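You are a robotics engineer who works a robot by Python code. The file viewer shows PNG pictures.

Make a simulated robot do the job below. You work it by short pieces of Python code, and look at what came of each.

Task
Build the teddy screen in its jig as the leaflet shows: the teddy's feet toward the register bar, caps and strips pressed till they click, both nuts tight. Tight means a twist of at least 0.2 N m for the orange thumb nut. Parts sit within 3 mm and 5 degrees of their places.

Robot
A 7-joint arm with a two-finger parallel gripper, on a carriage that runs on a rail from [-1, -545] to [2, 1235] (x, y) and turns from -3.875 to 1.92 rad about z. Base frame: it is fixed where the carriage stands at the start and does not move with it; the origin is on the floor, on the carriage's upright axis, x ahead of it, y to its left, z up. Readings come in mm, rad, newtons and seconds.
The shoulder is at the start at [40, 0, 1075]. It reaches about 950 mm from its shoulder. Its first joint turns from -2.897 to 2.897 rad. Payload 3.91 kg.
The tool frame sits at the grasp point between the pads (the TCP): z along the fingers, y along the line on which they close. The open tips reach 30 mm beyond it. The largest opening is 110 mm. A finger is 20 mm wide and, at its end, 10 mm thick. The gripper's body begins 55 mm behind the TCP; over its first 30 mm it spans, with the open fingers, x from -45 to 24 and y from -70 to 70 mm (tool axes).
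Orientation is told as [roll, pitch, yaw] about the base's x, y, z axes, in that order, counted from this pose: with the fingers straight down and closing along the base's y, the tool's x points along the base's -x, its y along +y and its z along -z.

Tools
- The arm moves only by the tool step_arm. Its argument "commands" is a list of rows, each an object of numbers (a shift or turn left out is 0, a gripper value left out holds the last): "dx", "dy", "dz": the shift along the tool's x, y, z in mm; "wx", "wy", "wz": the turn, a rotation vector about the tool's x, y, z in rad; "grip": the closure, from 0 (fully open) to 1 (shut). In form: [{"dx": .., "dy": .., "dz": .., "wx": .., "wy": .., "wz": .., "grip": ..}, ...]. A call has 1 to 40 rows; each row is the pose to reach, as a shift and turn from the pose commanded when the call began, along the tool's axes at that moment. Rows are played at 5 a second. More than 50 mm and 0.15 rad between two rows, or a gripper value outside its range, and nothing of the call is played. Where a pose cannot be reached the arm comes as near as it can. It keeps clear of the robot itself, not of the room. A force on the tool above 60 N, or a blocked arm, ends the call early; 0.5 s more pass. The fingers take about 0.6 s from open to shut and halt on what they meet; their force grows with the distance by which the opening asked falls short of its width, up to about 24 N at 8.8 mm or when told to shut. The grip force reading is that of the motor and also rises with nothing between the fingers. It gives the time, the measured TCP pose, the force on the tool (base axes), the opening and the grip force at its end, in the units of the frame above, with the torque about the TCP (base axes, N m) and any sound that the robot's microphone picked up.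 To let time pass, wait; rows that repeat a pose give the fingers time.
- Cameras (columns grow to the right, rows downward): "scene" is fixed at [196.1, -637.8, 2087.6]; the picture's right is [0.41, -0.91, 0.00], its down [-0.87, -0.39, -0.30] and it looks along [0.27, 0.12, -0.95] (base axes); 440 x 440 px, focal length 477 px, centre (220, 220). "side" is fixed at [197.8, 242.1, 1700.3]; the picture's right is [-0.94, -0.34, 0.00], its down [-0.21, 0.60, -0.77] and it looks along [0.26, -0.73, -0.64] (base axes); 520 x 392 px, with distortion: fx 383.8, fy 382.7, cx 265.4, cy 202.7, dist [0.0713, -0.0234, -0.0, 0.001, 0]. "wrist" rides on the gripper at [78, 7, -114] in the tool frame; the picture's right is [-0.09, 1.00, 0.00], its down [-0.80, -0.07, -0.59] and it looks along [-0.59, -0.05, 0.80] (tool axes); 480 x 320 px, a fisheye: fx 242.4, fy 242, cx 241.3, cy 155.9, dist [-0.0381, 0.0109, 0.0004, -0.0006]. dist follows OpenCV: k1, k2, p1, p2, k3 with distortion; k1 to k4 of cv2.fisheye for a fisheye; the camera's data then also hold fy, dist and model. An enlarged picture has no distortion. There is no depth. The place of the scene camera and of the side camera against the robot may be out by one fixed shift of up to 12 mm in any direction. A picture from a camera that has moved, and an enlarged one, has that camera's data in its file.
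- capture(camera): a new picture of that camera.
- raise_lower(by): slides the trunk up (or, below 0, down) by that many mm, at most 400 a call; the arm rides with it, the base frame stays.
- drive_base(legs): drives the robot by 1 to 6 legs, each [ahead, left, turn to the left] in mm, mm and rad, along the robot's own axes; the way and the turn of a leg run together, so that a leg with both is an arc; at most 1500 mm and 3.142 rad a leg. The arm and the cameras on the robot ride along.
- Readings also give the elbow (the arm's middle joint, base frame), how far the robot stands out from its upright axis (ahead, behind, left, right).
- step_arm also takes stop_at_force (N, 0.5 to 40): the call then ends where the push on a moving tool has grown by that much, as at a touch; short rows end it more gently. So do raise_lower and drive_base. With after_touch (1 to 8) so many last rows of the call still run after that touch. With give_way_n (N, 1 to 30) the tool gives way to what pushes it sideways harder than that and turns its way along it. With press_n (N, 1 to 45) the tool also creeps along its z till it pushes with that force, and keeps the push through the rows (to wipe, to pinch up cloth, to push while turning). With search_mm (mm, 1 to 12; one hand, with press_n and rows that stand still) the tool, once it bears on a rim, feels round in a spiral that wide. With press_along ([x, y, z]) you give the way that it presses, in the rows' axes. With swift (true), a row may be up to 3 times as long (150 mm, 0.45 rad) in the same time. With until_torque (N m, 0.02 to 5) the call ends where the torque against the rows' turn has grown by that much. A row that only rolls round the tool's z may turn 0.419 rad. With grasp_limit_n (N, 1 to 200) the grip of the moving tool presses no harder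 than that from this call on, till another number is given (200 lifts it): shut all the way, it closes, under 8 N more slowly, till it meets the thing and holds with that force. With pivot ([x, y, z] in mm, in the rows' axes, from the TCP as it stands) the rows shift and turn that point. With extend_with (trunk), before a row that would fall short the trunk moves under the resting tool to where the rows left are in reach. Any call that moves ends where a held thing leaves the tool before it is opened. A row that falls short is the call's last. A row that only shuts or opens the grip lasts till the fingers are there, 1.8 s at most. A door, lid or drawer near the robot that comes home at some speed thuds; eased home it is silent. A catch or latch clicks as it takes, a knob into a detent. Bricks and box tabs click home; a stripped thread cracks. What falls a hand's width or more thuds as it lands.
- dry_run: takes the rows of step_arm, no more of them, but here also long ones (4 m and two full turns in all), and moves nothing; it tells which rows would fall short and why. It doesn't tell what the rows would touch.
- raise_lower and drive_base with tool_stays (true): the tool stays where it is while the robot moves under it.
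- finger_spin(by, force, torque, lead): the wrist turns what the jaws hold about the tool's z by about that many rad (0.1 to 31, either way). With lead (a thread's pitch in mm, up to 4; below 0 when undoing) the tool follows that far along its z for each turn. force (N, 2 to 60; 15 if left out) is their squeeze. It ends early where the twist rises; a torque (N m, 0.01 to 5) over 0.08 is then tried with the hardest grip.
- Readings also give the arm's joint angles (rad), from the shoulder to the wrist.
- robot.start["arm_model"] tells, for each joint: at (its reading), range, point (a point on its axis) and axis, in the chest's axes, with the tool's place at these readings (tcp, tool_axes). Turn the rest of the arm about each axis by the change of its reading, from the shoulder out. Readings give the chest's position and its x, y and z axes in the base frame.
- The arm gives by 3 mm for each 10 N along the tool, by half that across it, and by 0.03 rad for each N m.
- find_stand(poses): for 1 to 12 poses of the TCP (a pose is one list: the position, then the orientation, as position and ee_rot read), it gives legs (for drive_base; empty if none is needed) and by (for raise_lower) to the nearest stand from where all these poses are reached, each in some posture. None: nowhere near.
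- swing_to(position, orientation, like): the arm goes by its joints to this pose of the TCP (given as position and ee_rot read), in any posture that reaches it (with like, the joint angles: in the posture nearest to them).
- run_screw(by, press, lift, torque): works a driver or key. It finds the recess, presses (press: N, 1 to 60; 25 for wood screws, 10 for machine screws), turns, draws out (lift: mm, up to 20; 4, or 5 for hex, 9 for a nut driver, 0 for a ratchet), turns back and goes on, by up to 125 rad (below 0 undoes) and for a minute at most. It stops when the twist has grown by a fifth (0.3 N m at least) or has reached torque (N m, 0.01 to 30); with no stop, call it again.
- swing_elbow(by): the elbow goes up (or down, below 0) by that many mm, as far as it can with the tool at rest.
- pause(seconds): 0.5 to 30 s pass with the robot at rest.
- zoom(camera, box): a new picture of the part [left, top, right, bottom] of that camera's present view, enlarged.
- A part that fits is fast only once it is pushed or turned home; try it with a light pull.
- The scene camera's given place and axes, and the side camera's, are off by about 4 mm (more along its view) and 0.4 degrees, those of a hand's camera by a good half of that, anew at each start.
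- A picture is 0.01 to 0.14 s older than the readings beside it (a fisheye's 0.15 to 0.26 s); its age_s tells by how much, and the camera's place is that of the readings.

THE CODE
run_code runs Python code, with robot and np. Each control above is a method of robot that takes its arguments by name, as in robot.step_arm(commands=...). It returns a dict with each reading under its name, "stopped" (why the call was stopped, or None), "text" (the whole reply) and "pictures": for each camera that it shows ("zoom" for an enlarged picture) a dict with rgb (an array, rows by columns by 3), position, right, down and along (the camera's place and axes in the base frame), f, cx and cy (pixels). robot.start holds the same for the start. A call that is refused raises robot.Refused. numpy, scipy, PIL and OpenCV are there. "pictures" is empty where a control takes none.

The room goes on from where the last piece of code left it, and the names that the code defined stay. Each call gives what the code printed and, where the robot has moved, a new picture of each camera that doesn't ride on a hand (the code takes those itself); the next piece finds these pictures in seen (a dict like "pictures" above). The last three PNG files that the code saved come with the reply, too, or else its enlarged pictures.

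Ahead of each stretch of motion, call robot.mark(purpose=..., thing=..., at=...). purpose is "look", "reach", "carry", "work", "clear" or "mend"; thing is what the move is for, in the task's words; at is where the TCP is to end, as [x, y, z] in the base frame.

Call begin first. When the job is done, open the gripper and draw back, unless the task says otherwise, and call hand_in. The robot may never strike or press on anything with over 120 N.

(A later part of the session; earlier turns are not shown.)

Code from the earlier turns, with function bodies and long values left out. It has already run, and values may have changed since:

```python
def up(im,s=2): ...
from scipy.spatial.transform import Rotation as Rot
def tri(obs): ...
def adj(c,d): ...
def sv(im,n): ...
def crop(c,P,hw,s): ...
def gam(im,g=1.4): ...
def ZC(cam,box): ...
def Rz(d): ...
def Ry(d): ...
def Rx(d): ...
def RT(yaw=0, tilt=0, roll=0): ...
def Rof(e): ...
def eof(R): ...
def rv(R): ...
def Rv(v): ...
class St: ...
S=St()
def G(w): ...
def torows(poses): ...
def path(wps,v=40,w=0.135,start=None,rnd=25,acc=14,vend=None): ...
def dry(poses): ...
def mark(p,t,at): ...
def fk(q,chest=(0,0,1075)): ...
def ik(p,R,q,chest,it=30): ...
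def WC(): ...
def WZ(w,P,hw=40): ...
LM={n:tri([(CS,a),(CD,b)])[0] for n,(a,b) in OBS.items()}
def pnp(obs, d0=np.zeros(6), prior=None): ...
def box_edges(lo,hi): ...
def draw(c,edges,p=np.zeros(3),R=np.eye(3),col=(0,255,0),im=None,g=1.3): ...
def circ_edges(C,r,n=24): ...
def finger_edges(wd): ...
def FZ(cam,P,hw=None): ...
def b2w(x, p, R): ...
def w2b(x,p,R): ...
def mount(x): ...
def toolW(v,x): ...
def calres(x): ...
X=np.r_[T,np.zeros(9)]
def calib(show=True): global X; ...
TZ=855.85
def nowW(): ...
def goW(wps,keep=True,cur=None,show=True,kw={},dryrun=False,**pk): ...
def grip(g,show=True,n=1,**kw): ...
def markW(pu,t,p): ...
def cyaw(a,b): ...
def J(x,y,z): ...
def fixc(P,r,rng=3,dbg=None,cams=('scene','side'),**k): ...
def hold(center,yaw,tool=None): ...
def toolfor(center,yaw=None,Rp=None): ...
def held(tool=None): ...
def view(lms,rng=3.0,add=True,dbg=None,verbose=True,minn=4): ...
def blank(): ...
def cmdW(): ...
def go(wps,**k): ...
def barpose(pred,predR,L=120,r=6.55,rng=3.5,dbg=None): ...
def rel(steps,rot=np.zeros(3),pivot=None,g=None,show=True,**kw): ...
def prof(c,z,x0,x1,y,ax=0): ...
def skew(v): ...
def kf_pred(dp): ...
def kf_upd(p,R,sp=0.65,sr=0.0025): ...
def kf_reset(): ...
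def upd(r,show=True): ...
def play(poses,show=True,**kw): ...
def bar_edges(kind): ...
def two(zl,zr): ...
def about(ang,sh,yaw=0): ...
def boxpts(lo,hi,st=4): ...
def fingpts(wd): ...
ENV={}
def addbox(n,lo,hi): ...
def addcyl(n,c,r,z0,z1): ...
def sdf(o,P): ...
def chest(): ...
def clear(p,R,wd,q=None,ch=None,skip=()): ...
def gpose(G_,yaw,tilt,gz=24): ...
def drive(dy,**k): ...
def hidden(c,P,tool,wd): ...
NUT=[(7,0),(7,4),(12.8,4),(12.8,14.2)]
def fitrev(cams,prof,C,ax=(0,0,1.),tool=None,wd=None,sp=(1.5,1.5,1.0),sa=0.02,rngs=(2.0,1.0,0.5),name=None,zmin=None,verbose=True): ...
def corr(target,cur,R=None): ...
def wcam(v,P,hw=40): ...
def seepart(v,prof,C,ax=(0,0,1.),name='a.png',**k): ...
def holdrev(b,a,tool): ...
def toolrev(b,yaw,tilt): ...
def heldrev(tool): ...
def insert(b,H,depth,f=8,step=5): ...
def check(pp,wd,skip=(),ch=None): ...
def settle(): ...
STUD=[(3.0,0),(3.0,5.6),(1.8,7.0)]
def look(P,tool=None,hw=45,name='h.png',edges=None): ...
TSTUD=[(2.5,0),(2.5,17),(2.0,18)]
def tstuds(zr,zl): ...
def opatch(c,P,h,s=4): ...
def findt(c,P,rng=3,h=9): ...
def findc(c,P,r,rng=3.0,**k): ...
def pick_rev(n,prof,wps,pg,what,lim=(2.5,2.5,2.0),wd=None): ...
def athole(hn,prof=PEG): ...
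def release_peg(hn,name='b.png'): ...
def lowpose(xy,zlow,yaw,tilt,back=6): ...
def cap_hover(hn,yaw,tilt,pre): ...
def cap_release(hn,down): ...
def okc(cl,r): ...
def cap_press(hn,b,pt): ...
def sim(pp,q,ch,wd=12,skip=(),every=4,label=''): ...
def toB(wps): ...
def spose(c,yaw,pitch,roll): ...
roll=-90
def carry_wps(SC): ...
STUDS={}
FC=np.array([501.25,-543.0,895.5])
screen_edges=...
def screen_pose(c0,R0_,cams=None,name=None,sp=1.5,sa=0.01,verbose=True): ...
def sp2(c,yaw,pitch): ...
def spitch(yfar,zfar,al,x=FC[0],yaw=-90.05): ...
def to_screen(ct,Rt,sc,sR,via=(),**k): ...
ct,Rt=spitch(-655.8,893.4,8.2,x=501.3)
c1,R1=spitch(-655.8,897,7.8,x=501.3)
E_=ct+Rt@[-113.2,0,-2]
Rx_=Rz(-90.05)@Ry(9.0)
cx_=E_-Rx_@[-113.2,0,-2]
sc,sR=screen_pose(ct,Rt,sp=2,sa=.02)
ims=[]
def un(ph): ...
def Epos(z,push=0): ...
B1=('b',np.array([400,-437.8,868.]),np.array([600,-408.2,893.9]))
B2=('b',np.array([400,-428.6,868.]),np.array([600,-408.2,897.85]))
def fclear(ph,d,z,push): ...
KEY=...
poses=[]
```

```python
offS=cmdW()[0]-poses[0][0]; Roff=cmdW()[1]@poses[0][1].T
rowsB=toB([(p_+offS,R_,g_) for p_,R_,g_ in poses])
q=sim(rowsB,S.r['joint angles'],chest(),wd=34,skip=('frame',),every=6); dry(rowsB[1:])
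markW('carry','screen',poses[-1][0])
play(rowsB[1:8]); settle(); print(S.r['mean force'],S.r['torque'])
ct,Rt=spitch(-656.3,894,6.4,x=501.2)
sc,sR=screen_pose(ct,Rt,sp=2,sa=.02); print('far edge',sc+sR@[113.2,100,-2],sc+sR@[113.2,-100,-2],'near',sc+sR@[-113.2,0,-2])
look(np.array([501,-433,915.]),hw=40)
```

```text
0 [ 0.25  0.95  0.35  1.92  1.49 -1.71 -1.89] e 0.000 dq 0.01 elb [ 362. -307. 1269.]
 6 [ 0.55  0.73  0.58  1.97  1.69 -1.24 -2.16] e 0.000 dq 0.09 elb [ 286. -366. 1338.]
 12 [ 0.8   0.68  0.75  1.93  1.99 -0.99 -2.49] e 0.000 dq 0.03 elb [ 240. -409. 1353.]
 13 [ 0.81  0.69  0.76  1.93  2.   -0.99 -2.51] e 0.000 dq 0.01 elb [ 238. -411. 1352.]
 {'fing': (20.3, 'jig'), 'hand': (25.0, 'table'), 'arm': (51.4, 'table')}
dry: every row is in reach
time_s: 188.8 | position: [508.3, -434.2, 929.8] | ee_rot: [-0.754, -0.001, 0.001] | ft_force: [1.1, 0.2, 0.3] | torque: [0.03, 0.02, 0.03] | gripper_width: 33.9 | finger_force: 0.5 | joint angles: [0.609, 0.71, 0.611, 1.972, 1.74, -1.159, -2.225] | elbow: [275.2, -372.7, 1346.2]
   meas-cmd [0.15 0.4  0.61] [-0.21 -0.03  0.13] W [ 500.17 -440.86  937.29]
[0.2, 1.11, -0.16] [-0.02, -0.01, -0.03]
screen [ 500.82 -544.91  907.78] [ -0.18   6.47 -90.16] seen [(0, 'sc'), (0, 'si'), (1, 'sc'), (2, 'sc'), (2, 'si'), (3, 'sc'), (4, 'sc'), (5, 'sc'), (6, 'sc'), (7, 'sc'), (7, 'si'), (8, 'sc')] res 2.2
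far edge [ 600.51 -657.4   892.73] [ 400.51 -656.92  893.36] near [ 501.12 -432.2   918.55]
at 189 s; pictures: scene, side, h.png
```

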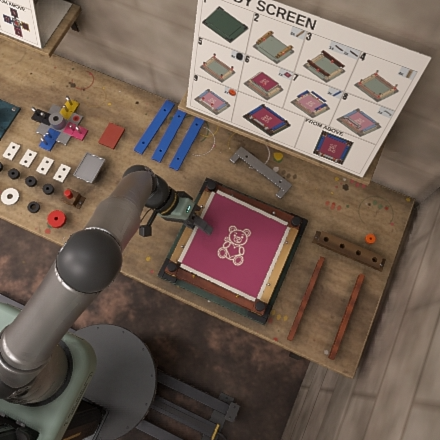

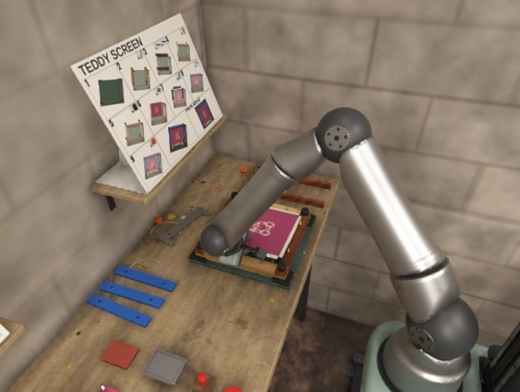

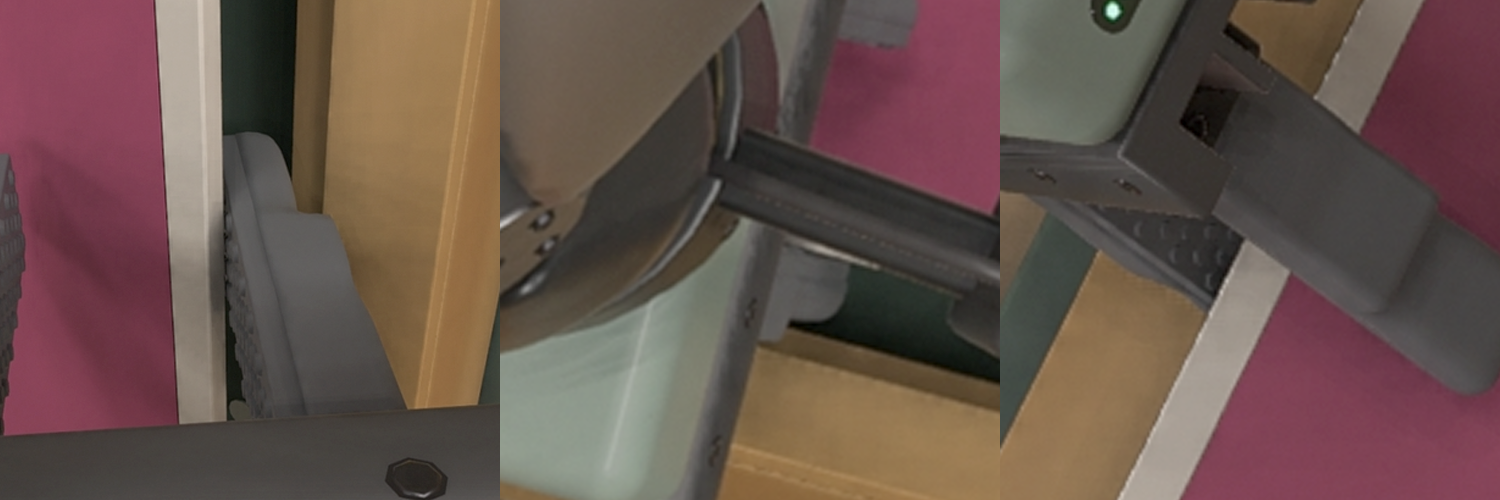

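```python
u,n=un(67); last=(poses[-1][0]-u*4+[0,1,0],RT(-90.2,23,roll),G(34))
rows2=toB([(p_+offS,R_,g_) for p_,R_,g_ in poses[8:]+[last]])
r=play(rows2,stop_at_force=6); settle(); print(S.r['mean force'],r.get('heard'))
sc,sR=screen_pose(np.array([501,-543.6,896.]),Rz(-90.1),sp=2,sa=.02)
for sx in(1,-1):
    for sy in(1,-1): print((sc+sR@[113.2*sx,113.2*sy,2]))
look(np.array([501,-433,900.]),hw=40)
```

```text
time_s: 191.1 | position: [508.6, -426.6, 936.2] | ee_rot: [-0.404, -0.002, -0.001] | ft_force: [0.3, -1.2, -0.5] | torque: [0.01, 0.0, 0.01] | gripper_width: 33.5 | finger_force: 0.2 | joint angles: [0.824, 0.677, 0.763, 1.932, 2.023, -0.981, -2.525] | elbow: [236.8, -414.0, 1356.1]
   meas-cmd [ 0.47 -0.48 -0.65] [-0.16 -0.08  0.02] W [ 500.49 -433.26  943.68]
[0.08, 0.17, -0.15] None
screen [ 500.69 -544.26  895.44] [ -0.04   0.09 -90.13] seen [(0, 'sc'), (0, 'si'), (1, 'sc'), (1, 'si'), (2, 'sc'), (2, 'si'), (3, 'sc'), (4, 'sc'), (5, 'sc'), (6, 'sc'), (7, 'sc'), (8, 'sc')] res 4.1
[ 613.63 -657.72  897.19]
[ 387.23 -657.2   897.35]
[ 614.15 -431.32  897.54]
[ 387.75 -430.8   897.69]
at 192 s; pictures: scene, side, h.png
```

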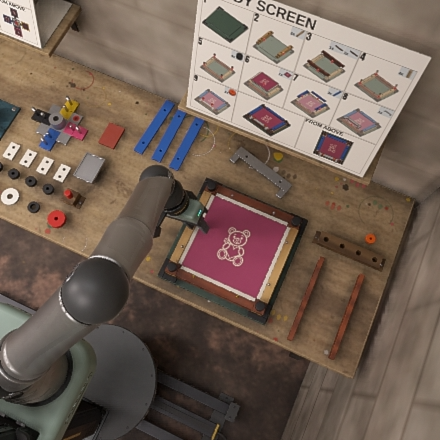

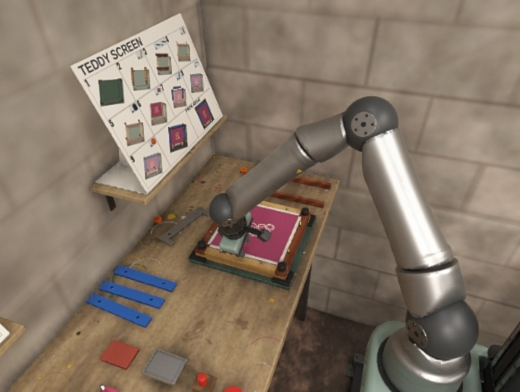

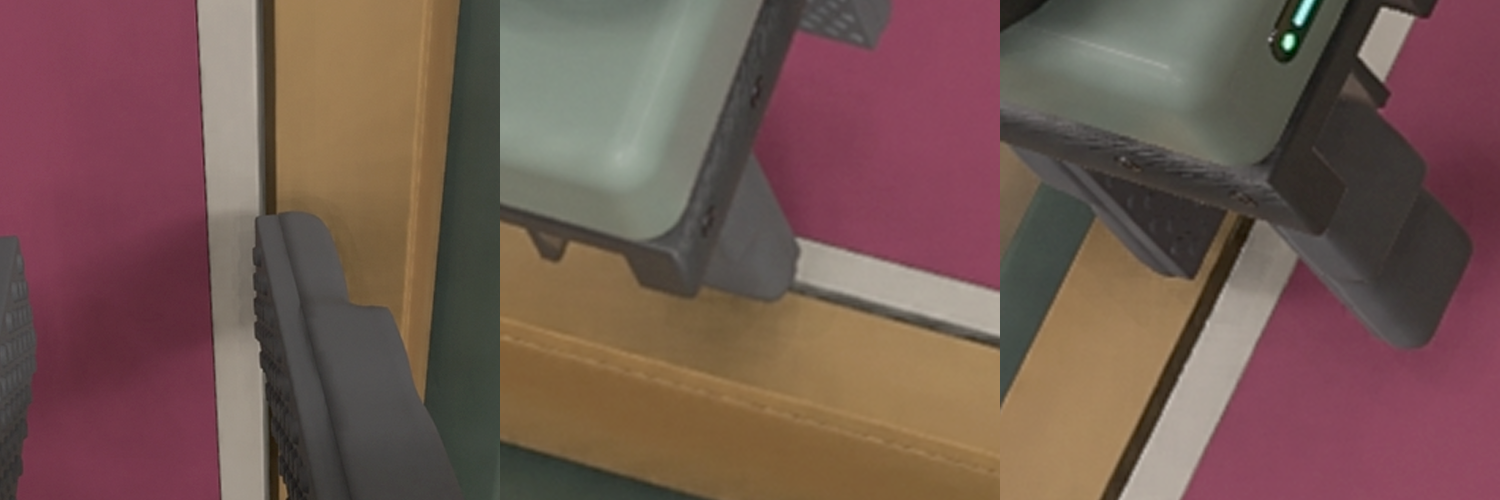

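```python
for n in('js1','js2','js3','js4'): LM.pop(n,None)
ENV['frame']=('b',np.array([365,-679,TZ]),np.array([636.5,-407,898.]))
for n,P in STUDS.items():
    if n[0]!='T': addcyl('st'+n,P,3,898,905.2)
def strip_c(n):
    c,yw=cyaw(n+'a',n+'b'); return np.r_[c[:2],863.85],yw
for n in('S1','S2','S3'):
    c,yw=strip_c(n); print(n,c,yw); addbox(n,(c[0]-92,c[1]-14.2,TZ),(c[0]+92,c[1]+14.2,864))
def cornerpose(xy,zlow,yaw,tilt):
    """pad's contact with a flat strip centred on xy, lowest finger corner at zlow"""
    R=RT(yaw,tilt); t=np.radians(tilt); h=863.85-zlow
    if tilt<1: return np.r_[xy[:2],zlow+30],R
    L=min(h/np.tan(t),20*np.cos(t)); cen=(L-h*np.tan(t))/3 if L<20*np.cos(t) else L*.4   # centroid of the contact patch ahead of the corner
    corner=np.r_[xy[:2],zlow]-Rz(yaw)@[cen,0,0]; return corner-R@[10,0,30],R
c,yw=strip_c('S1'); pg,Rg=cornerpose(c,TZ+1.6,yw,26); print(pg,clear(pg,Rg,38,[0.1,1,0,1.2,0,.6,0],skip=('S1','table')))
p,R=cmdW(); u,n_=un(67); pa=path(toB([(p-u*25+[0,0,25],R,G(38))]),v=40); ql=sim(pa,S.r['joint angles'],chest(),wd=38,label='lift',every=99)
for tgt in [pg+[-75,8,70],pg+[-120,10,80]]:
  for seed in([0.1,.7,0,1.7,0,.4,0],[0.4,.7,.4,1.7,.2,.4,-.5]):
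    pm,Rmb,_=toB([(tgt,Rg,None)])[0]; qm,e=ik(pm,Rmb,seed,chest(),80); print('mid',qm,e)
    for t in np.linspace(0,1,7):
        qq=ql+(qm-ql)*t; pb_,Rb_,pts,_=fk(qq,chest()); o,_,_=clear(*b2w(X,pb_,Rb_),38,qq,chest()); print(round(t,2),pb_.round(0),Rb_[:,2].round(2),o)
blank()
```

```text
S1 [ 734.22 -295.44  863.85] -0.7057237205755912
S2 [ 736.63 -238.23  863.85] -0.22608563007012208
S3 [ 738.52 -186.85  863.85] -4.540335853577269
[ 726.72 -295.34  888.8 ] ({'fing': (13.9, 'S2'), 'hand': (23.8, 'shelf'), 'arm': (16.2, 'shelf')}, array([ 0.11,  0.89,  0.05,  1.43, -0.01,  0.36, -0.07]), np.float64(1.4785152099405926e-07))
lift 0 [ 0.82  0.66  0.78  1.93  2.04 -0.99 -2.54] e 0.000 dq 0.02 elb [ 232. -409. 1358.]
lift 3 [ 0.85  0.6   0.83  1.91  2.13 -1.05 -2.61] e 0.000 dq 0.01 elb [ 214. -397. 1376.]
lift {'fing': (14.9, 'frame'), 'hand': (95.0, 'frame'), 'arm': (133.1, 'shelf')}
mid [ 0.12  0.62  0.06  1.74 -0.01  0.33 -0.06] 6.342470450561989e-05
0.0 [ 508. -416.  985.] [ 0.   -0.39 -0.92] {'fing': (55.2, 'frame'), 'hand': (135.4, 'frame'), 'arm': (138.3, 'shelf')}
0.17 [ 587. -429.  994.] [ 0.32 -0.49 -0.81] {'fing': (50.0, 'capBL'), 'hand': (93.0, 'shelf'), 'arm': (123.3, 'shelf')}
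0.33 [ 653. -408. 1008.] [ 0.59 -0.42 -0.68] {'fing': (72.1, 'capBL'), 'hand': (49.1, 'shelf'), 'arm': (110.4, 'shelf')}
0.5 [ 695. -361. 1012.] [ 0.75 -0.24 -0.62] {'fing': (60.1, 'shelf'), 'hand': (25.5, 'shelf'), 'arm': (99.1, 'shelf')}
0.67 [ 706. -310. 1000.] [ 0.75 -0.04 -0.66] {'fing': (67.0, 'shelf'), 'hand': (25.6, 'shelf'), 'arm': (89.2, 'shelf')}
0.83 [ 690. -278.  975.] [ 0.63  0.06 -0.77] {'fing': (87.1, 'S1'), 'hand': (39.0, 'shelf'), 'arm': (81.0, 'shelf')}
1.0 [ 660. -280.  951.] [ 0.44 -0.   -0.9 ] {'fing': (63.5, 'S1'), 'hand': (54.1, 'shelf'), 'arm': (74.8, 'shelf')}
mid [ 0.07  0.62 -0.    1.74  0.09  0.33 -0.15] 5.9131941737807054e-05
0.0 [ 508. -416.  985.] [ 0.   -0.39 -0.92] {'fing': (55.2, 'frame'), 'hand': (135.4, 'frame'), 'arm': (138.3, 'shelf')}
0.17 [ 585. -429.  991.] [ 0.31 -0.49 -0.81] {'fing': (48.4, 'capBL'), 'hand': (94.8, 'shelf'), 'arm': (122.8, 'shelf')}
0.33 [ 650. -408. 1003.] [ 0.57 -0.43 -0.7 ] {'fing': (65.5, 'capBL'), 'hand': (53.1, 'shelf'), 'arm': (109.8, 'shelf')}
0.5 [ 692. -364. 1007.] [ 0.73 -0.26 -0.64] {'fing': (65.1, 'shelf'), 'hand': (29.9, 'shelf'), 'arm': (98.7, 'shelf')}
0.67 [ 705. -315.  995.] [ 0.74 -0.06 -0.67] {'fing': (70.7, 'shelf'), 'hand': (28.7, 'shelf'), 'arm': (88.9, 'shelf')}
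0.83 [ 690. -282.  972.] [ 0.63  0.05 -0.78] {'fing': (85.4, 'S1'), 'hand': (40.1, 'shelf'), 'arm': (80.8, 'shelf')}
1.0 [ 660. -280.  951.] [ 0.44 -0.   -0.9 ] {'fing': (63.5, 'S1'), 'hand': (54.1, 'shelf'), 'arm': (74.8, 'shelf')}
mid [ 0.13  0.51  0.06  1.9  -0.    0.28 -0.07] 2.4807766025643363e-07
0.0 [ 508. -416.  985.] [ 0.   -0.39 -0.92] {'fing': (55.2, 'frame'), 'hand': (135.4, 'frame'), 'arm': (138.3, 'shelf')}
0.17 [ 577. -428.  995.] [ 0.31 -0.5  -0.81] {'fing': (54.2, 'capBL'), 'hand': (100.8, 'shelf'), 'arm': (130.4, 'shelf')}
0.33 [ 636. -405. 1009.] [ 0.58 -0.44 -0.69] {'fing': (66.9, 'capBL'), 'hand': (62.9, 'shelf'), 'arm': (125.0, 'shelf')}
0.5 [ 670. -358. 1015.] [ 0.73 -0.26 -0.63] {'fing': (72.9, 'shelf'), 'hand': (43.9, 'shelf'), 'arm': (121.5, 'shelf')}
0.67 [ 674. -309. 1004.] [ 0.74 -0.07 -0.67] {'fing': (77.6, 'shelf'), 'hand': (44.8, 'shelf'), 'arm': (119.6, 'shelf')}
0.83 [ 652. -277.  982.] [ 0.63  0.04 -0.78] {'fing': (94.9, 'S1'), 'hand': (63.9, 'shelf'), 'arm': (119.1, 'shelf')}
1.0 [ 614. -278.  961.] [ 0.44 -0.   -0.9 ] {'fing': (79.9, 'S1'), 'hand': (87.8, 'shelf'), 'arm': (120.0, 'shelf')}
mid [ 0.08  0.51  0.01  1.9   0.1   0.28 -0.16] 5.4308584686136895e-08
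0.0 [ 508. -416.  985.] [ 0.   -0.39 -0.92] {'fing': (55.2, 'frame'), 'hand': (135.4, 'frame'), 'arm': (138.3, 'shelf')}
0.17 [ 575. -427.  992.] [ 0.3  -0.5  -0.81] {'fing': (52.5, 'capBL'), 'hand': (102.6, 'shelf'), 'arm': (129.9, 'shelf')}
0.33 [ 632. -405. 1005.] [ 0.56 -0.45 -0.7 ] {'fing': (61.1, 'capBL'), 'hand': (66.4, 'shelf'), 'arm': (124.4, 'shelf')}
0.5 [ 667. -361. 1009.] [ 0.71 -0.28 -0.64] {'fing': (77.9, 'shelf'), 'hand': (47.2, 'shelf'), 'arm': (120.9, 'shelf')}
0.67 [ 672. -313. 1000.] [ 0.73 -0.09 -0.68] {'fing': (81.0, 'shelf'), 'hand': (47.3, 'shelf'), 'arm': (119.2, 'shelf')}
0.83 [ 652. -280.  980.] [ 0.62  0.03 -0.78] {'fing': (93.4, 'S1'), 'hand': (64.7, 'shelf'), 'arm': (118.8, 'shelf')}
1.0 [ 614. -278.  961.] [ 0.44 -0.   -0.9 ] {'fing': (79.9, 'S1'), 'hand': (87.8, 'shelf'), 'arm': (120.0, 'shelf')}
at 192 s; pictures: a.png
```

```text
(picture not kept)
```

```python
c,yw=strip_c('S1'); pg,Rg=cornerpose(c,TZ+1.8,yw,27.5)
markW('clear','screen',p-u*25+[0,0,25]); play(pa,show=False)
markW('reach','strip',pg)
pm,Rmb,_=toB([(pg+[-135,8,78],Rg,None)])[0]; qm,e=ik(pm,Rmb,[0.1,.5,0,1.9,0,.3,-.1],chest(),80)
def swing(pm,Rmb,qm):
    r=robot.swing_to(position=[float(x) for x in pm],orientation=[float(x) for x in eof(Rmb)],like=[float(x) for x in qm]); upd(r); kf_reset(); return r
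r=swing(pm,Rmb,qm)
wps=[(pg+[-35,1,32],Rg,G(38)),(pg+[-4,0,10],Rg,G(38))]
pp=go(wps,v=40,acc=14,vend=7,rnd=12,dryrun=True); cl=check(pp,38); r=dry(pp)
if okc(cl,r):
    play(pp); settle(); v=view(list(LM)); sv(up(gam(v['w']['rgb'],1.2),1.5),'a.png')
```

```text
time_s: 195.9 | position: [598.8, -279.7, 960.0] | ee_rot: [0.0, -0.48, -0.012] | ft_force: [0.8, 0.5, -0.4] | torque: [-0.02, -0.02, 0.01] | gripper_width: 37.7 | finger_force: 0.0 | joint angles: [0.138, 0.482, 0.052, 1.976, 0.054, 0.206, -0.126] | elbow: [246.5, -263.7, 1397.1]
   meas-cmd [ 90.84 137.14 -24.44] [ 22.4  -27.22   4.94] W [ 591.02 -286.55  967.4 ]
clearance {'fing': (6.0, 'S1'), 'hand': (26.3, 'shelf'), 'arm': (18.7, 'shelf')} ik 0.0001 [ 0.1   0.86  0.03  1.48  0.04  0.33 -0.11]
dry: every row is in reach
time_s: 197.8 | position: [731.2, -288.5, 892.0] | ee_rot: [0.0, -0.48, -0.012] | ft_force: [-0.7, 0.4, 0.7] | torque: [0.0, 0.0, 0.0] | gripper_width: 37.7 | finger_force: 0.2 | joint angles: [0.105, 0.86, 0.026, 1.475, 0.044, 0.328, -0.112] | elbow: [350.5, -266.8, 1294.0]
   meas-cmd [ 1.02 -0.31  0.46] [-0.01  0.03 -0.11] W [ 723.37 -295.65  899.34]
used ['S1a', 'S1b', 'S2b', 'S3a', 'S3b', 'Ra', 'T7', 'T9'] res 0.16
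tool by view [ 721.98 -295.26  898.72] [ -0.03 -27.49  -0.82] | view-reading [-1.08  0.32 -0.45] [-0.01  0.04  0.01] | view-cmd [-0.88  0.24 -0.28] [-0.01  0.01 -0.1 ]
at 198 s; pictures: scene, side, a.png
```

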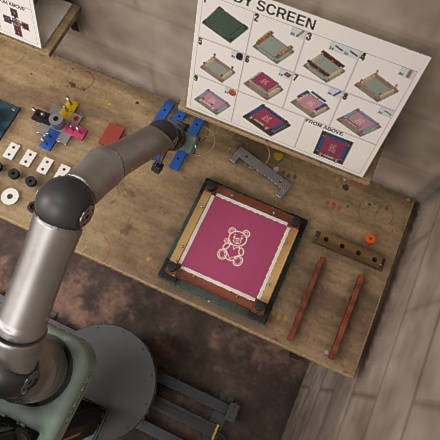

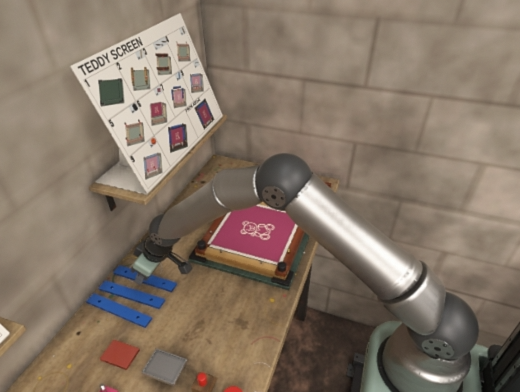

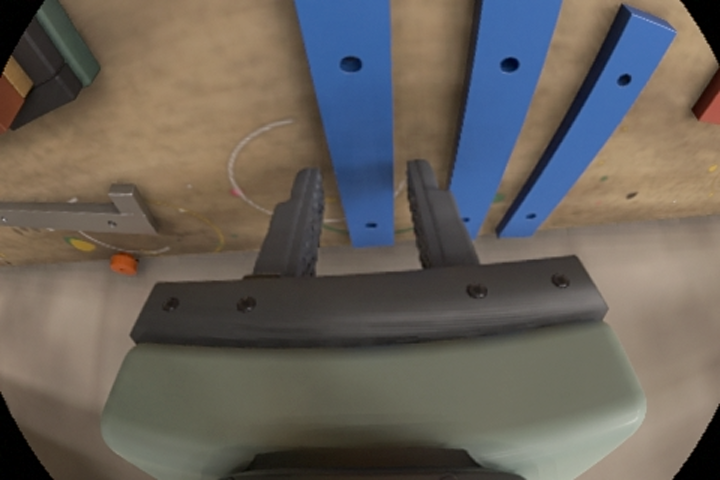

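```python
print(list(LM), list(ENV))
print(pg, v['tool'][0], cmdW()[0], nowW()[0])
look(np.array([c[0],c[1],TZ+8]),hw=110)
```

```text
['S1a', 'S1b', 'S2a', 'S2b', 'S3a', 'S3b', 'r1', 'r2', 'r3', 'r4', 'Ra', 'Rb', 'n1', 'T0', 'T1', 'T2', 'T3', 'T4', 'T5', 'T6', 'T7', 'T8', 'T9', 'T10', 'T11', 'T13'] ['table', 'wall', 'rwall', 'shelf', 'leaflet', 'br1', 'br2', 'jig', 'frame', 'rack', 'n1', 'n2', 'reg', 'ts1', 'ts2', 'capBL', 'capFL', 'capFR', 'capBR', 'rests', 'stRfar', 'stRnear', 'stLfar', 'stLnear', 'stBl', 'stBr', 'S1', 'S2', 'S3']
[ 726.34 -295.34  888.88] [ 721.98 -295.26  898.72] [ 722.86 -295.5   899.  ] [ 723.06 -295.58  899.18]
at 198 s; pictures: h.png
```

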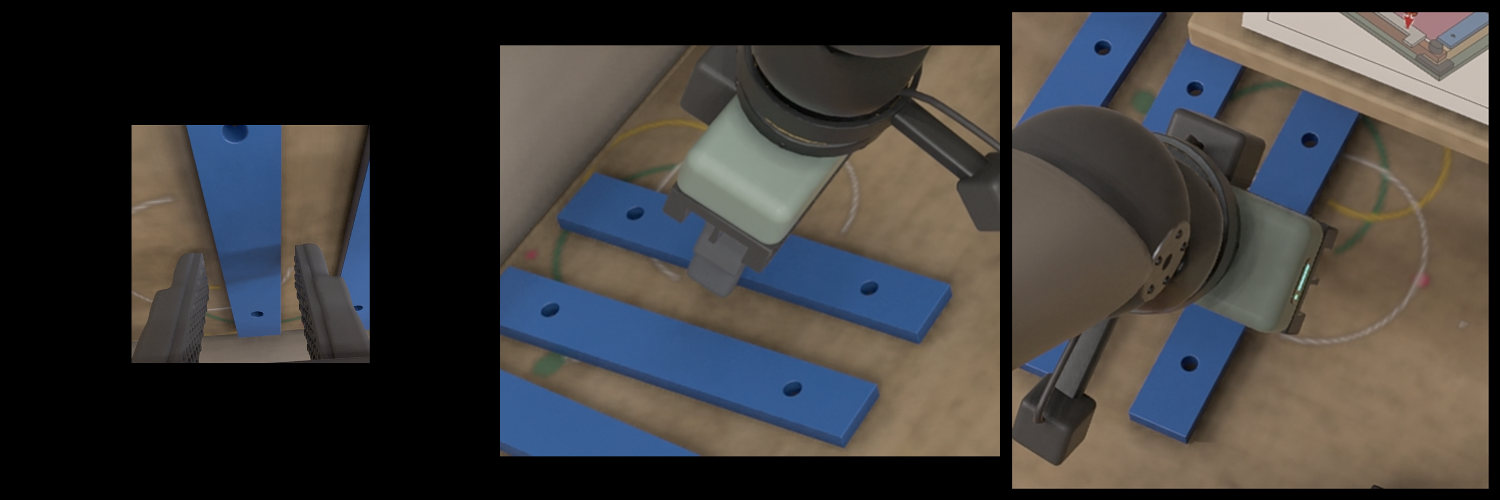

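```python
d_=pg-v['tool'][0]; print(d_)
r=rel([d_*.5,d_],stop_at_force=3)
r=grip(1.0)
v=view(list(LM),add=False)
print('target',pg)
c1,R1=barpose(np.r_[c[:2],863.85],Rz(yw),L=60,r=3.75)
look(np.array([c[0],c[1],TZ+8]),hw=60)
```

```text
[ 4.36 -0.08 -9.85]
time_s: 199.1 | position: [734.1, -287.9, 881.8] | ee_rot: [0.0, -0.48, -0.011] | ft_force: [1.1, -0.3, -0.8] | torque: [-0.02, -0.01, 0.02] | gripper_width: 37.7 | finger_force: 0.1 | joint angles: [0.105, 0.885, 0.026, 1.457, 0.044, 0.319, -0.112] | elbow: [355.1, -266.1, 1286.5]
   meas-cmd [-1.05  0.6  -0.18] [-0.01  0.03 -0.  ] W [ 726.16 -294.99  888.98]
time_s: 199.7 | position: [734.2, -287.8, 881.9] | ee_rot: [0.0, -0.48, -0.011] | ft_force: [0.9, 0.4, 0.4] | mean force: [0.02, -0.07, -0.08] | torque: [-0.01, 0.03, 0.01] | gripper_width: 27.1 | finger_force: 23.8 | joint angles: [0.105, 0.885, 0.026, 1.457, 0.044, 0.319, -0.112] | elbow: [355.1, -266.1, 1286.5]
   meas-cmd [-0.54  0.46  0.  ] [-0.01  0.02 -0.01] W [ 726.26 -294.89  889.08]
used ['S1a', 'S1b', 'S2a', 'S2b', 'S3b', 'Ra', 'T7', 'T9'] res 0.15
tool by view [ 726.03 -295.15  888.98] [ -0.   -27.48  -0.8 ] | view-reading [-0.23 -0.26 -0.1 ] [ 0.02 -0.01 -0.07] | view-cmd [-0.77  0.21 -0.1 ] [ 0.01  0.01 -0.08]
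target [ 726.34 -295.34  888.88]
seen [(60, 'scene'), (60, 'side'), (-60, 'scene'), (-60, 'side')] res 0.7 centre [ 734.27 -295.15  863.81] rpy [ 0.    0.04 -0.75]
at 200 s; pictures: scene, side, h.png
```

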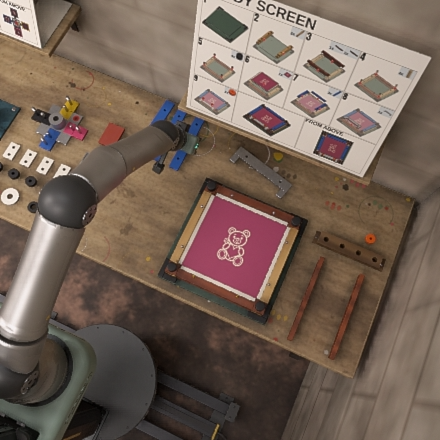

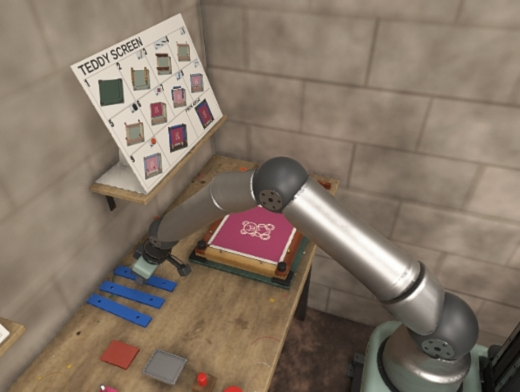

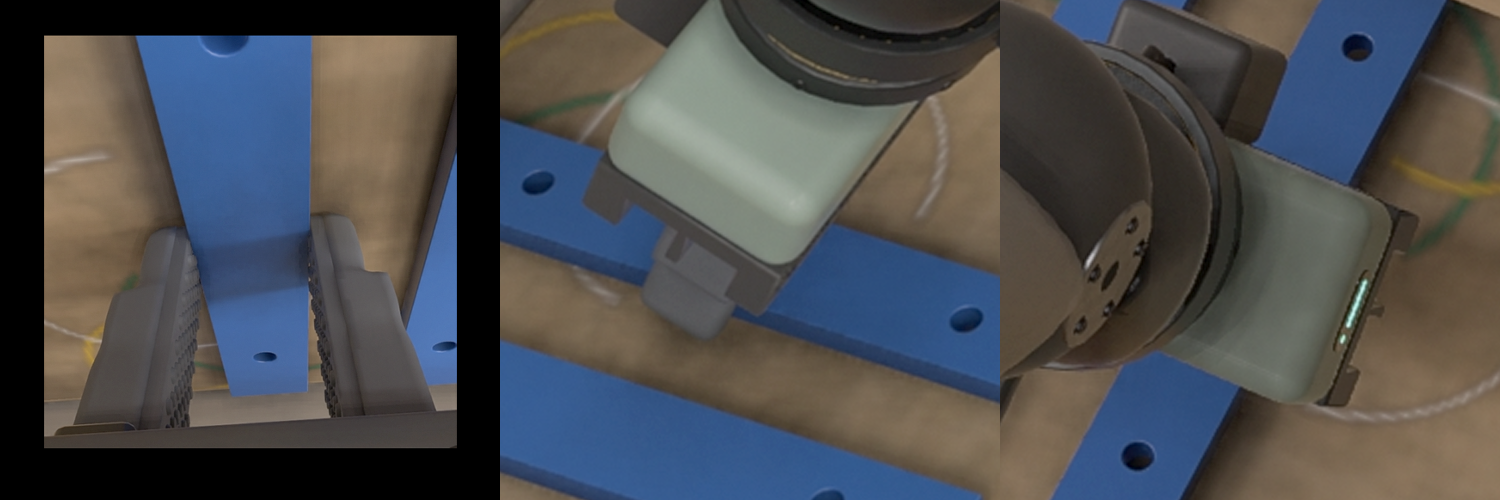

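```python
hold(c1,np.radians(-0.75),tool=v['tool'])
print(S.hp)
for k_ in ['S1a','S1b']: LM.pop(k_)
ENV.pop('S1')
print(STUDS)
print(STUD,TSTUD,NUT)
```

```text
[ 4.3   0.12 26.13]
{'Rfar': array([ 561.42, -663.21,  898.06]), 'Rnear': array([ 441.28, -663.43,  897.82]), 'Lfar': array([ 561.23, -423.19,  897.94]), 'Lnear': array([ 441.15, -422.77,  898.12]), 'Bl': array([ 621.84, -483.33,  897.92]), 'Br': array([ 621.63, -603.47,  897.96]), 'Tl': array([ 381.37, -483.21,  897.37]), 'Tr': array([ 381.27, -602.6 ,  897.84])}
[(3.0, 0), (3.0, 5.6), (1.8, 7.0)] [(2.5, 0), (2.5, 17), (2.0, 18)] [(7, 0), (7, 4), (12.8, 4), (12.8, 14.2)]
at 200 s; pictures: none, as the robot has not moved
```

```python
ST2={}
for n,P in STUDS.items():
    prof=TSTUD if n[0]=='T' else STUD
    cams=[FZ(cc,P+[0,0,4]) for cc in('side','scene')]
    b,a=fitrev(cams,prof,np.r_[P[:2],897.85],sp=(1.,1.,.2),sa=0.002,verbose=False); ST2[n]=b; print(n,b,b-P)
CR=np.array([501.25,-663.2,897.85+8])  # top-centre of strip when seated
ph,Rh=toolfor(CR+[0,0,7+5],0.0)
p0,R0_=cmdW()
wps=[(p0+[-2,0,14],R0_,None),(p0+[-60,-20,85],R0_,None),(ph+[10,25,38],Rh,None),(ph+[0,0,8],Rh,None),(ph,Rh,None)]
pp=go(wps,dryrun=True); print(len(pp))
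cl=check(pp,27); r=dry(pp)
for p,R,g in pp: print(held(b2w(X,p,R))[0])
blank()
```

```text
Rfar [ 561.29 -663.03  897.85] [-0.13  0.18 -0.21]
Rnear [ 441.54 -663.96  897.85] [ 0.25 -0.53  0.03]
Lfar [ 561.08 -422.94  898.38] [-0.15  0.24  0.44]
Lnear [ 441.21 -422.7   898.08] [ 0.06  0.07 -0.04]
Bl [ 621.82 -483.35  897.87] [-0.02 -0.02 -0.06]
Br [ 621.38 -603.47  897.85] [-0.25  0.   -0.12]
Tl [ 381.4  -483.19  897.82] [0.03 0.02 0.45]
Tr [ 381.93 -602.81  897.85] [ 0.66 -0.21  0.01]
16
clearance {'fing': (10.8, 'table'), 'hand': (24.5, 'shelf'), 'arm': (17.1, 'shelf')} ik 0.0 [ 1.16  0.74  0.45  1.65  0.13  0.48 -0.97]
dry: every row is in reach
[ 732.9  -295.72  872.75]
[ 721.8  -299.23  891.65]
[ 699.12 -307.05  919.43]
[ 675.71 -317.82  946.13]
[ 657.5  -349.93  949.65]
[ 639.91 -384.59  950.4 ]
[ 622.33 -419.26  951.14]
[ 604.74 -453.92  951.89]
[ 587.15 -488.58  952.63]
[ 569.57 -523.25  953.38]
[ 551.98 -557.91  954.12]
[ 534.4  -592.58  954.87]
[ 516.87 -627.16  955.38]
[ 505.88 -651.62  939.73]
[ 501.95 -661.46  923.7 ]
[ 501.25 -663.2   917.85]
at 200 s; pictures: scene, side, a.png
```

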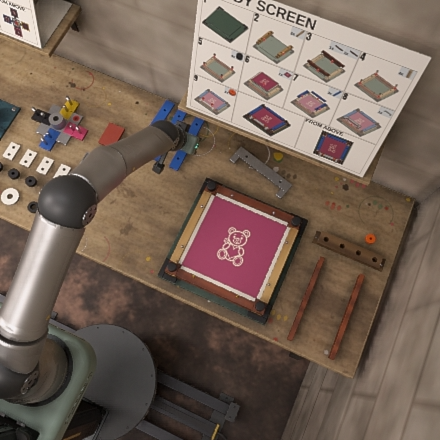

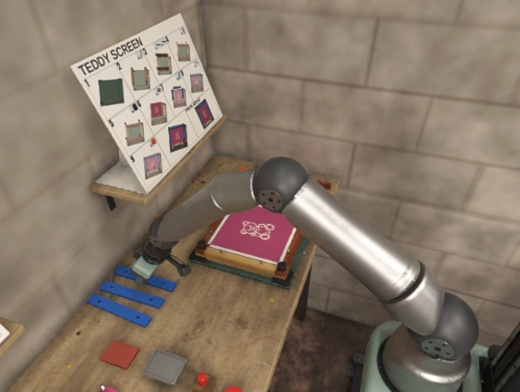

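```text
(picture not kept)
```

```python
markW('carry','strip',ph)
r=go(wps,v=200) if False else play(pp)
settle()
v=view(list(LM),add=False)
hc,hR=held(v['tool']); print('held',hc,np.degrees(Rot.from_matrix(hR).as_euler('xyz')))
c1,R1=barpose(hc,hR,L=60,r=3.75)
look(hc,hw=110)
```

```text
time_s: 203.3 | position: [502.3, -658.6, 932.2] | ee_rot: [0.0, -0.48, -0.011] | ft_force: [0.1, 0.3, 0.2] | torque: [0.0, 0.03, 0.0] | gripper_width: 27.1 | finger_force: 24.3 | joint angles: [1.173, 0.752, 0.449, 1.648, 0.127, 0.473, -0.969] | elbow: [164.1, -493.1, 1331.8]
   meas-cmd [ 0.72 -2.05 -3.36] [-0.02  0.01  0.06] W [ 493.73 -665.26  939.65]
used ['r1', 'r2', 'r3', 'r4', 'n1', 'T3', 'T9'] res 0.07
tool by view [ 493.   -664.56  940.13] [ -0.01 -27.55  -0.81] | view-reading [-0.33  0.5   0.68] [ 0.01 -0.08 -0.08] | view-cmd [-0.6   0.19 -0.3 ] [-0.05 -0.05 -0.07]
held [ 501.27 -664.56  914.98] [-0.   -0.07 -0.02]
seen [(60, 'scene'), (60, 'side'), (-60, 'side')] res 1.6 centre [ 501.64 -665.18  914.29] rpy [-0.   -0.3  -0.28]
at 204 s; pictures: scene, side, h.png
```

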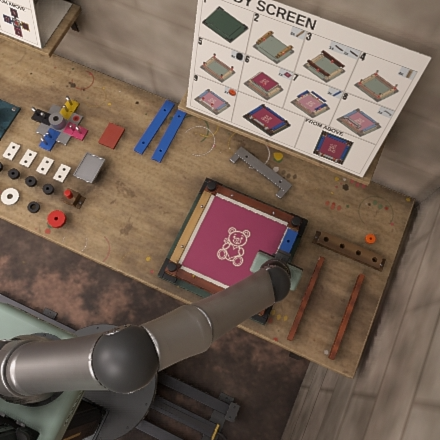

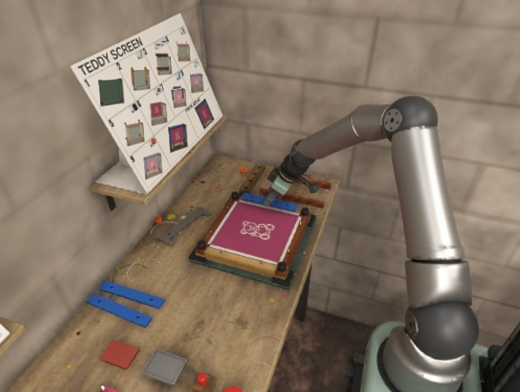

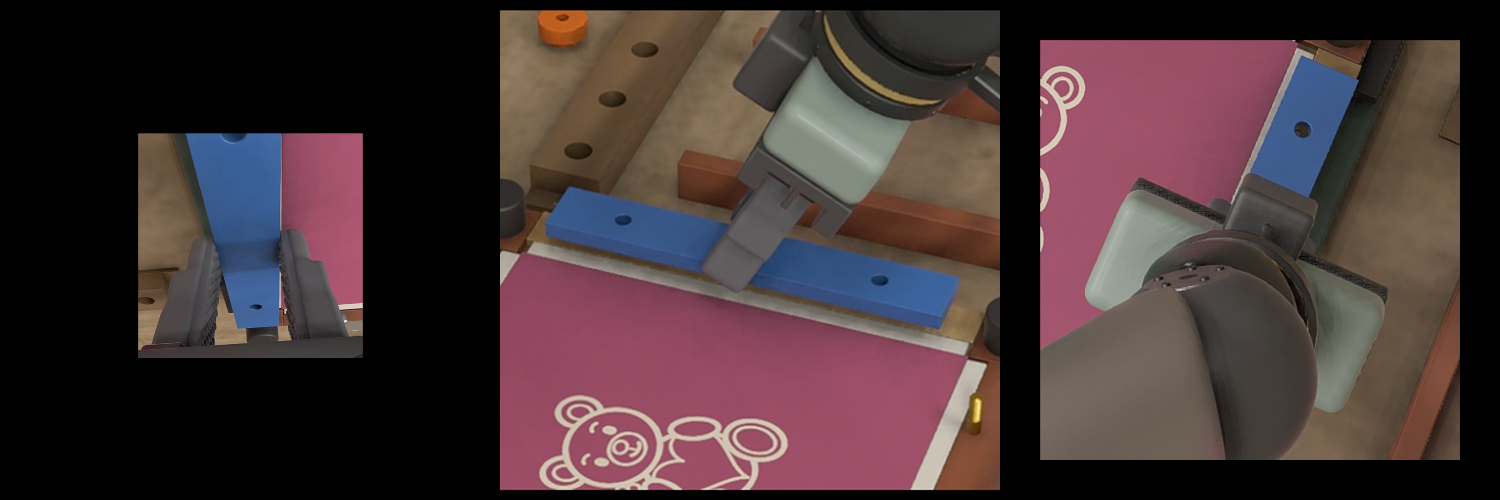

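```python
P=hc+hR@[60,0,0]; a=findc(wcam(v,P),P,3.75,3); print('far hole by wrist',a and (a['P'],a['inl'],a['r']),'pred',P)
markW('carry','strip',v['tool'][0]+[0,1.4,-9])
r=rel([[0,1.45,0],[0,1.45,-2.5],[0,1.45,-5],[0,1.45,-7],[0,1.45,-9]],stop_at_force=4)
print(r.get('heard'))
settle()
v=view(list(LM),add=False)
hc,hR=held(v['tool']); print('held',hc,np.degrees(Rot.from_matrix(hR).as_euler('xyz')))
c1,R1=barpose(hc,hR,L=60,r=3.75)
look(hc,hw=110)
```

```text
far hole by wrist (array([ 560.94, -665.46,  915.05]), 0.7916666666666666, np.float64(3.5733406027459402)) pred [ 561.27 -664.59  915.05]
time_s: 205.2 | position: [501.9, -656.6, 925.1] | ee_rot: [0.0, -0.48, -0.011] | ft_force: [-0.7, -0.2, 0.3] | torque: [0.0, -0.01, -0.03] | gripper_width: 27.1 | finger_force: 23.5 | joint angles: [1.171, 0.764, 0.447, 1.653, 0.126, 0.457, -0.972] | elbow: [168.2, -495.4, 1327.1]
   meas-cmd [-0.27  0.04  1.11] [-0.06  0.03  0.01] W [ 493.32 -663.26  932.55]
None
used ['r1', 'r2', 'r3', 'r4', 'n1', 'T3', 'T9'] res 0.07
tool by view [ 493.26 -663.35  932.16] [ -0.05 -27.58  -0.75] | view-reading [ 0.03 -0.19 -0.39] [-0.02 -0.11 -0.04] | view-cmd [-0.22 -0.07  0.22] [-0.06 -0.09 -0.03]
held [ 501.55 -663.36  907.01] [-0.04 -0.1   0.02]
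seen [(60, 'scene'), (60, 'side'), (-60, 'side')] res 1.5 centre [ 502.1  -664.02  906.48] rpy [-0.04 -0.39 -0.31]
at 206 s; pictures: scene, side, h.png
```

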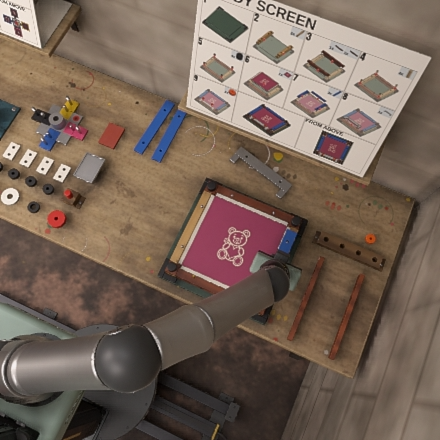

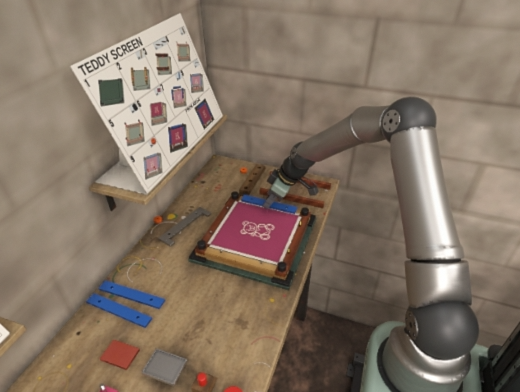

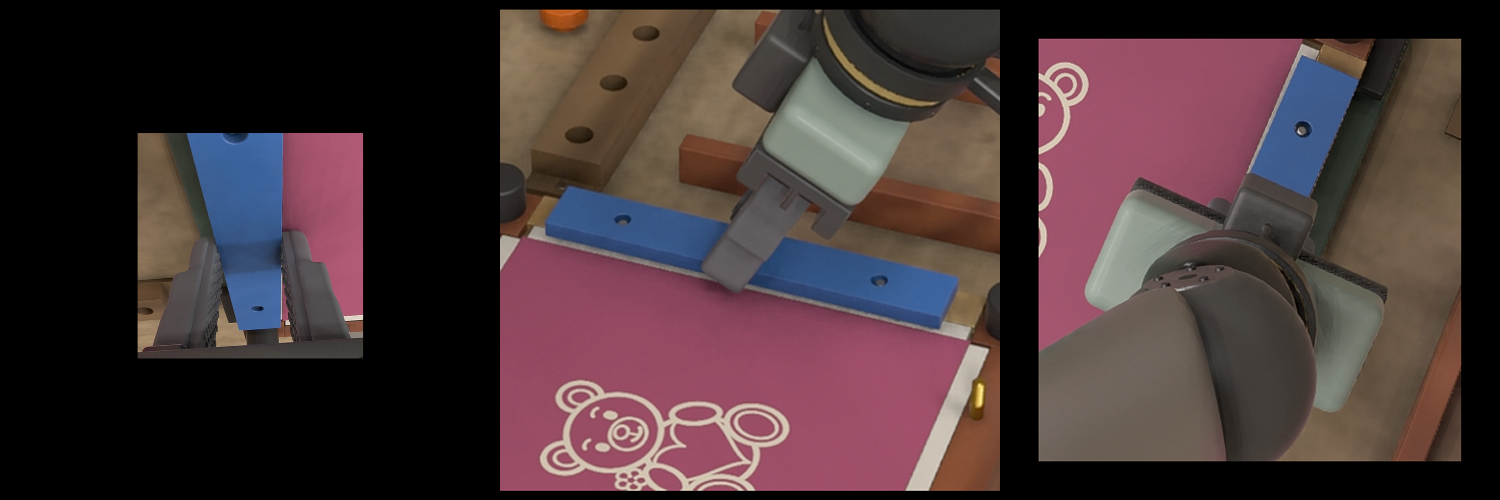

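```python
markW('work','strip',v['tool'][0]+[0,0,-1.2])
r=rel([[0,0,-z] for z in (1.5,3,4.5,6,7.5,9,10,11)],stop_at_force=20)
print(r['text'])
settle()
v=view(list(LM),add=False)
hc,hR=held(v['tool']); print('held',hc,np.degrees(Rot.from_matrix(hR).as_euler('xyz')))
c1,R1=barpose(hc,hR,L=60,r=3.75)
look(hc,hw=110)
```

```text
time_s: 207.4 | position: [501.3, -656.2, 923.4] | ee_rot: [-0.001, -0.485, -0.009] | ft_force: [-0.3, 1.2, 17.8] | torque: [0.1, 0.04, -0.05] | gripper_width: 27.1 | finger_force: 23.9 | joint angles: [1.175, 0.77, 0.45, 1.653, 0.127, 0.449, -0.976] | elbow: [166.5, -496.5, 1326.2] | heard: snap
   meas-cmd [-0.75  0.42  9.91] [-0.1  -0.26  0.1 ] W [ 492.72 -662.86  930.85]
time_s: 207.4
position: [501.3, -656.2, 923.4]
ee_rot: [-0.001, -0.485, -0.009]
ft_force: [-0.3, 1.2, 17.8]
torque: [0.1, 0.04, -0.05]
gripper_width: 27.1
finger_force: 23.9
joint angles: [1.175, 0.77, 0.45, 1.653, 0.127, 0.449, -0.976]
elbow: [166.5, -496.5, 1326.2]
joints allow a turn about the tool's z of: [4.712, -2.967]
trunk travel left (down, up): [-521.0, 69.0]
robot x, y, heading: [-3.3, -237.3, 0.007]
stands out: [523.0, 209.0, 1685.0, 517.0]
chest position: [-2.0, -237.3, 1075.8]
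chest axes: [[1.0, 0.0077, 0.0009], [-0.0077, 1.0, -0.0008], [-0.0009, 0.0008, 1.0]]
heard: snap
used ['r1', 'r2', 'r3', 'r4', 'n1', 'T3'] res 0.09
tool by view [ 492.84 -663.4   930.88] [ -0.18 -27.84  -0.69] | view-reading [ 0.11 -0.54  0.03] [-0.09 -0.09 -0.12] | view-cmd [-0.63 -0.11  9.94] [-0.19 -0.35 -0.03]
held [ 501.24 -663.47  905.77] [-0.16 -0.36  0.02]
seen [(60, 'scene'), (60, 'side'), (-60, 'side')] res 1.1 centre [ 501.73 -664.24  904.99] rpy [-0.16 -0.51 -0.07]
at 208 s; pictures: scene, side, h.png
```

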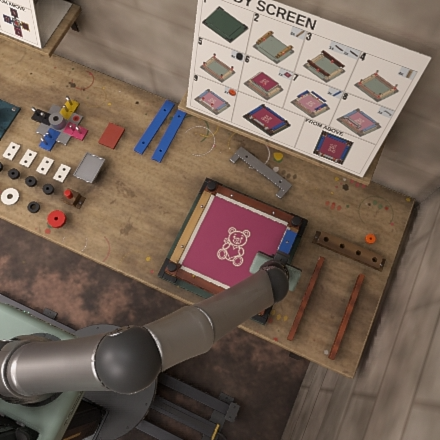

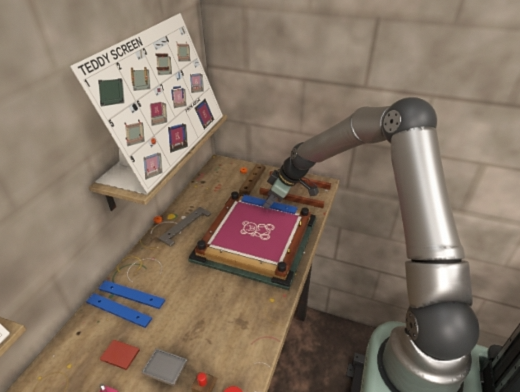

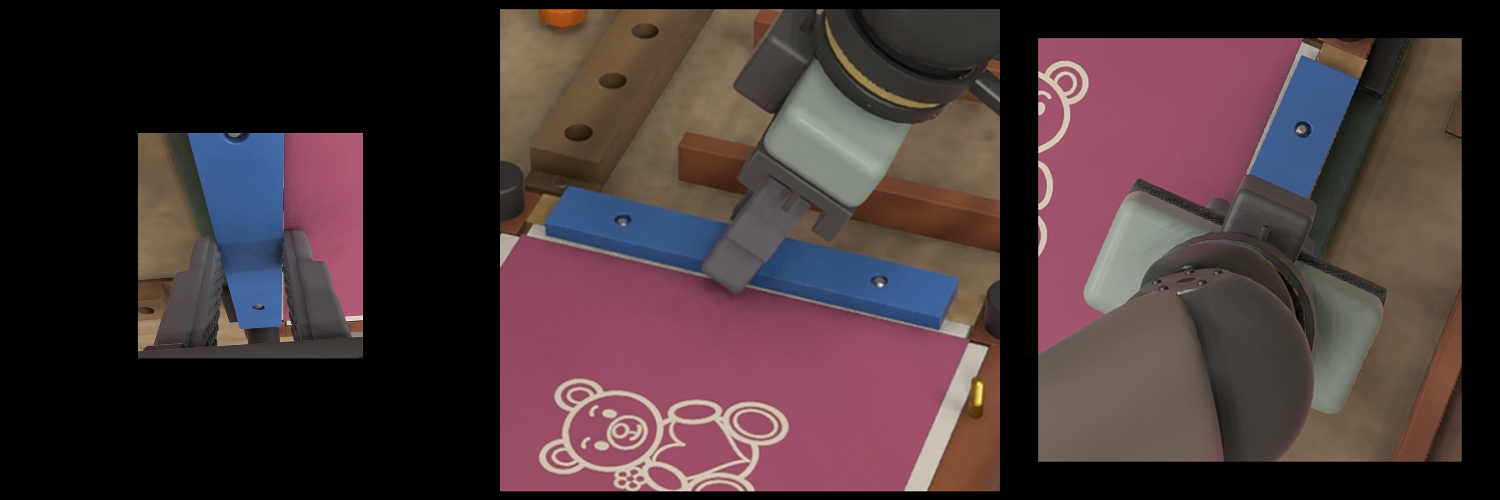

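```python
r=rel([[0,0,5],[0,0,10],[0,0,12],[0,0,12],[0,0,12]])
print(r.get('heard'), r.get('mean force'))
v=view(list(LM),add=False)
hc,hR=held(v['tool']); print('held',hc,np.degrees(Rot.from_matrix(hR).as_euler('xyz')))
c1,R1=barpose(hc,hR,L=60,r=3.75)
look(hc,hw=110)
```

```text
time_s: 209.0 | position: [502.0, -655.5, 927.0] | ee_rot: [-0.002, -0.475, -0.01] | ft_force: [-2.4, -1.4, -4.4] | mean force: [-1.97, -0.83, -4.59] | torque: [-0.08, 0.16, -0.03] | gripper_width: 27.1 | finger_force: 23.6 | joint angles: [1.162, 0.761, 0.442, 1.651, 0.122, 0.461, -0.965] | elbow: [169.9, -494.7, 1327.8]
   meas-cmd [-0.05  1.12  1.51] [-0.14  0.31  0.02] W [ 493.43 -662.16  934.45]
None [-1.97, -0.83, -4.59]
used ['r1', 'r2', 'r3', 'r4', 'n1', 'T3', 'T9'] res 0.09
tool by view [ 493.07 -663.13  932.71] [ -0.14 -27.23  -0.69] | view-reading [-0.36 -0.97 -1.75] [-0.   -0.05 -0.03] | view-cmd [-0.41  0.16 -0.24] [-0.14  0.25 -0.01]
held [ 501.2  -663.17  907.5 ] [-0.12  0.24  0.03]
seen [(60, 'scene'), (60, 'side'), (-60, 'side')] res 1.6 centre [ 502.01 -663.94  906.94] rpy [-0.12  0.12 -0.25]
at 209 s; pictures: scene, side, h.png
```

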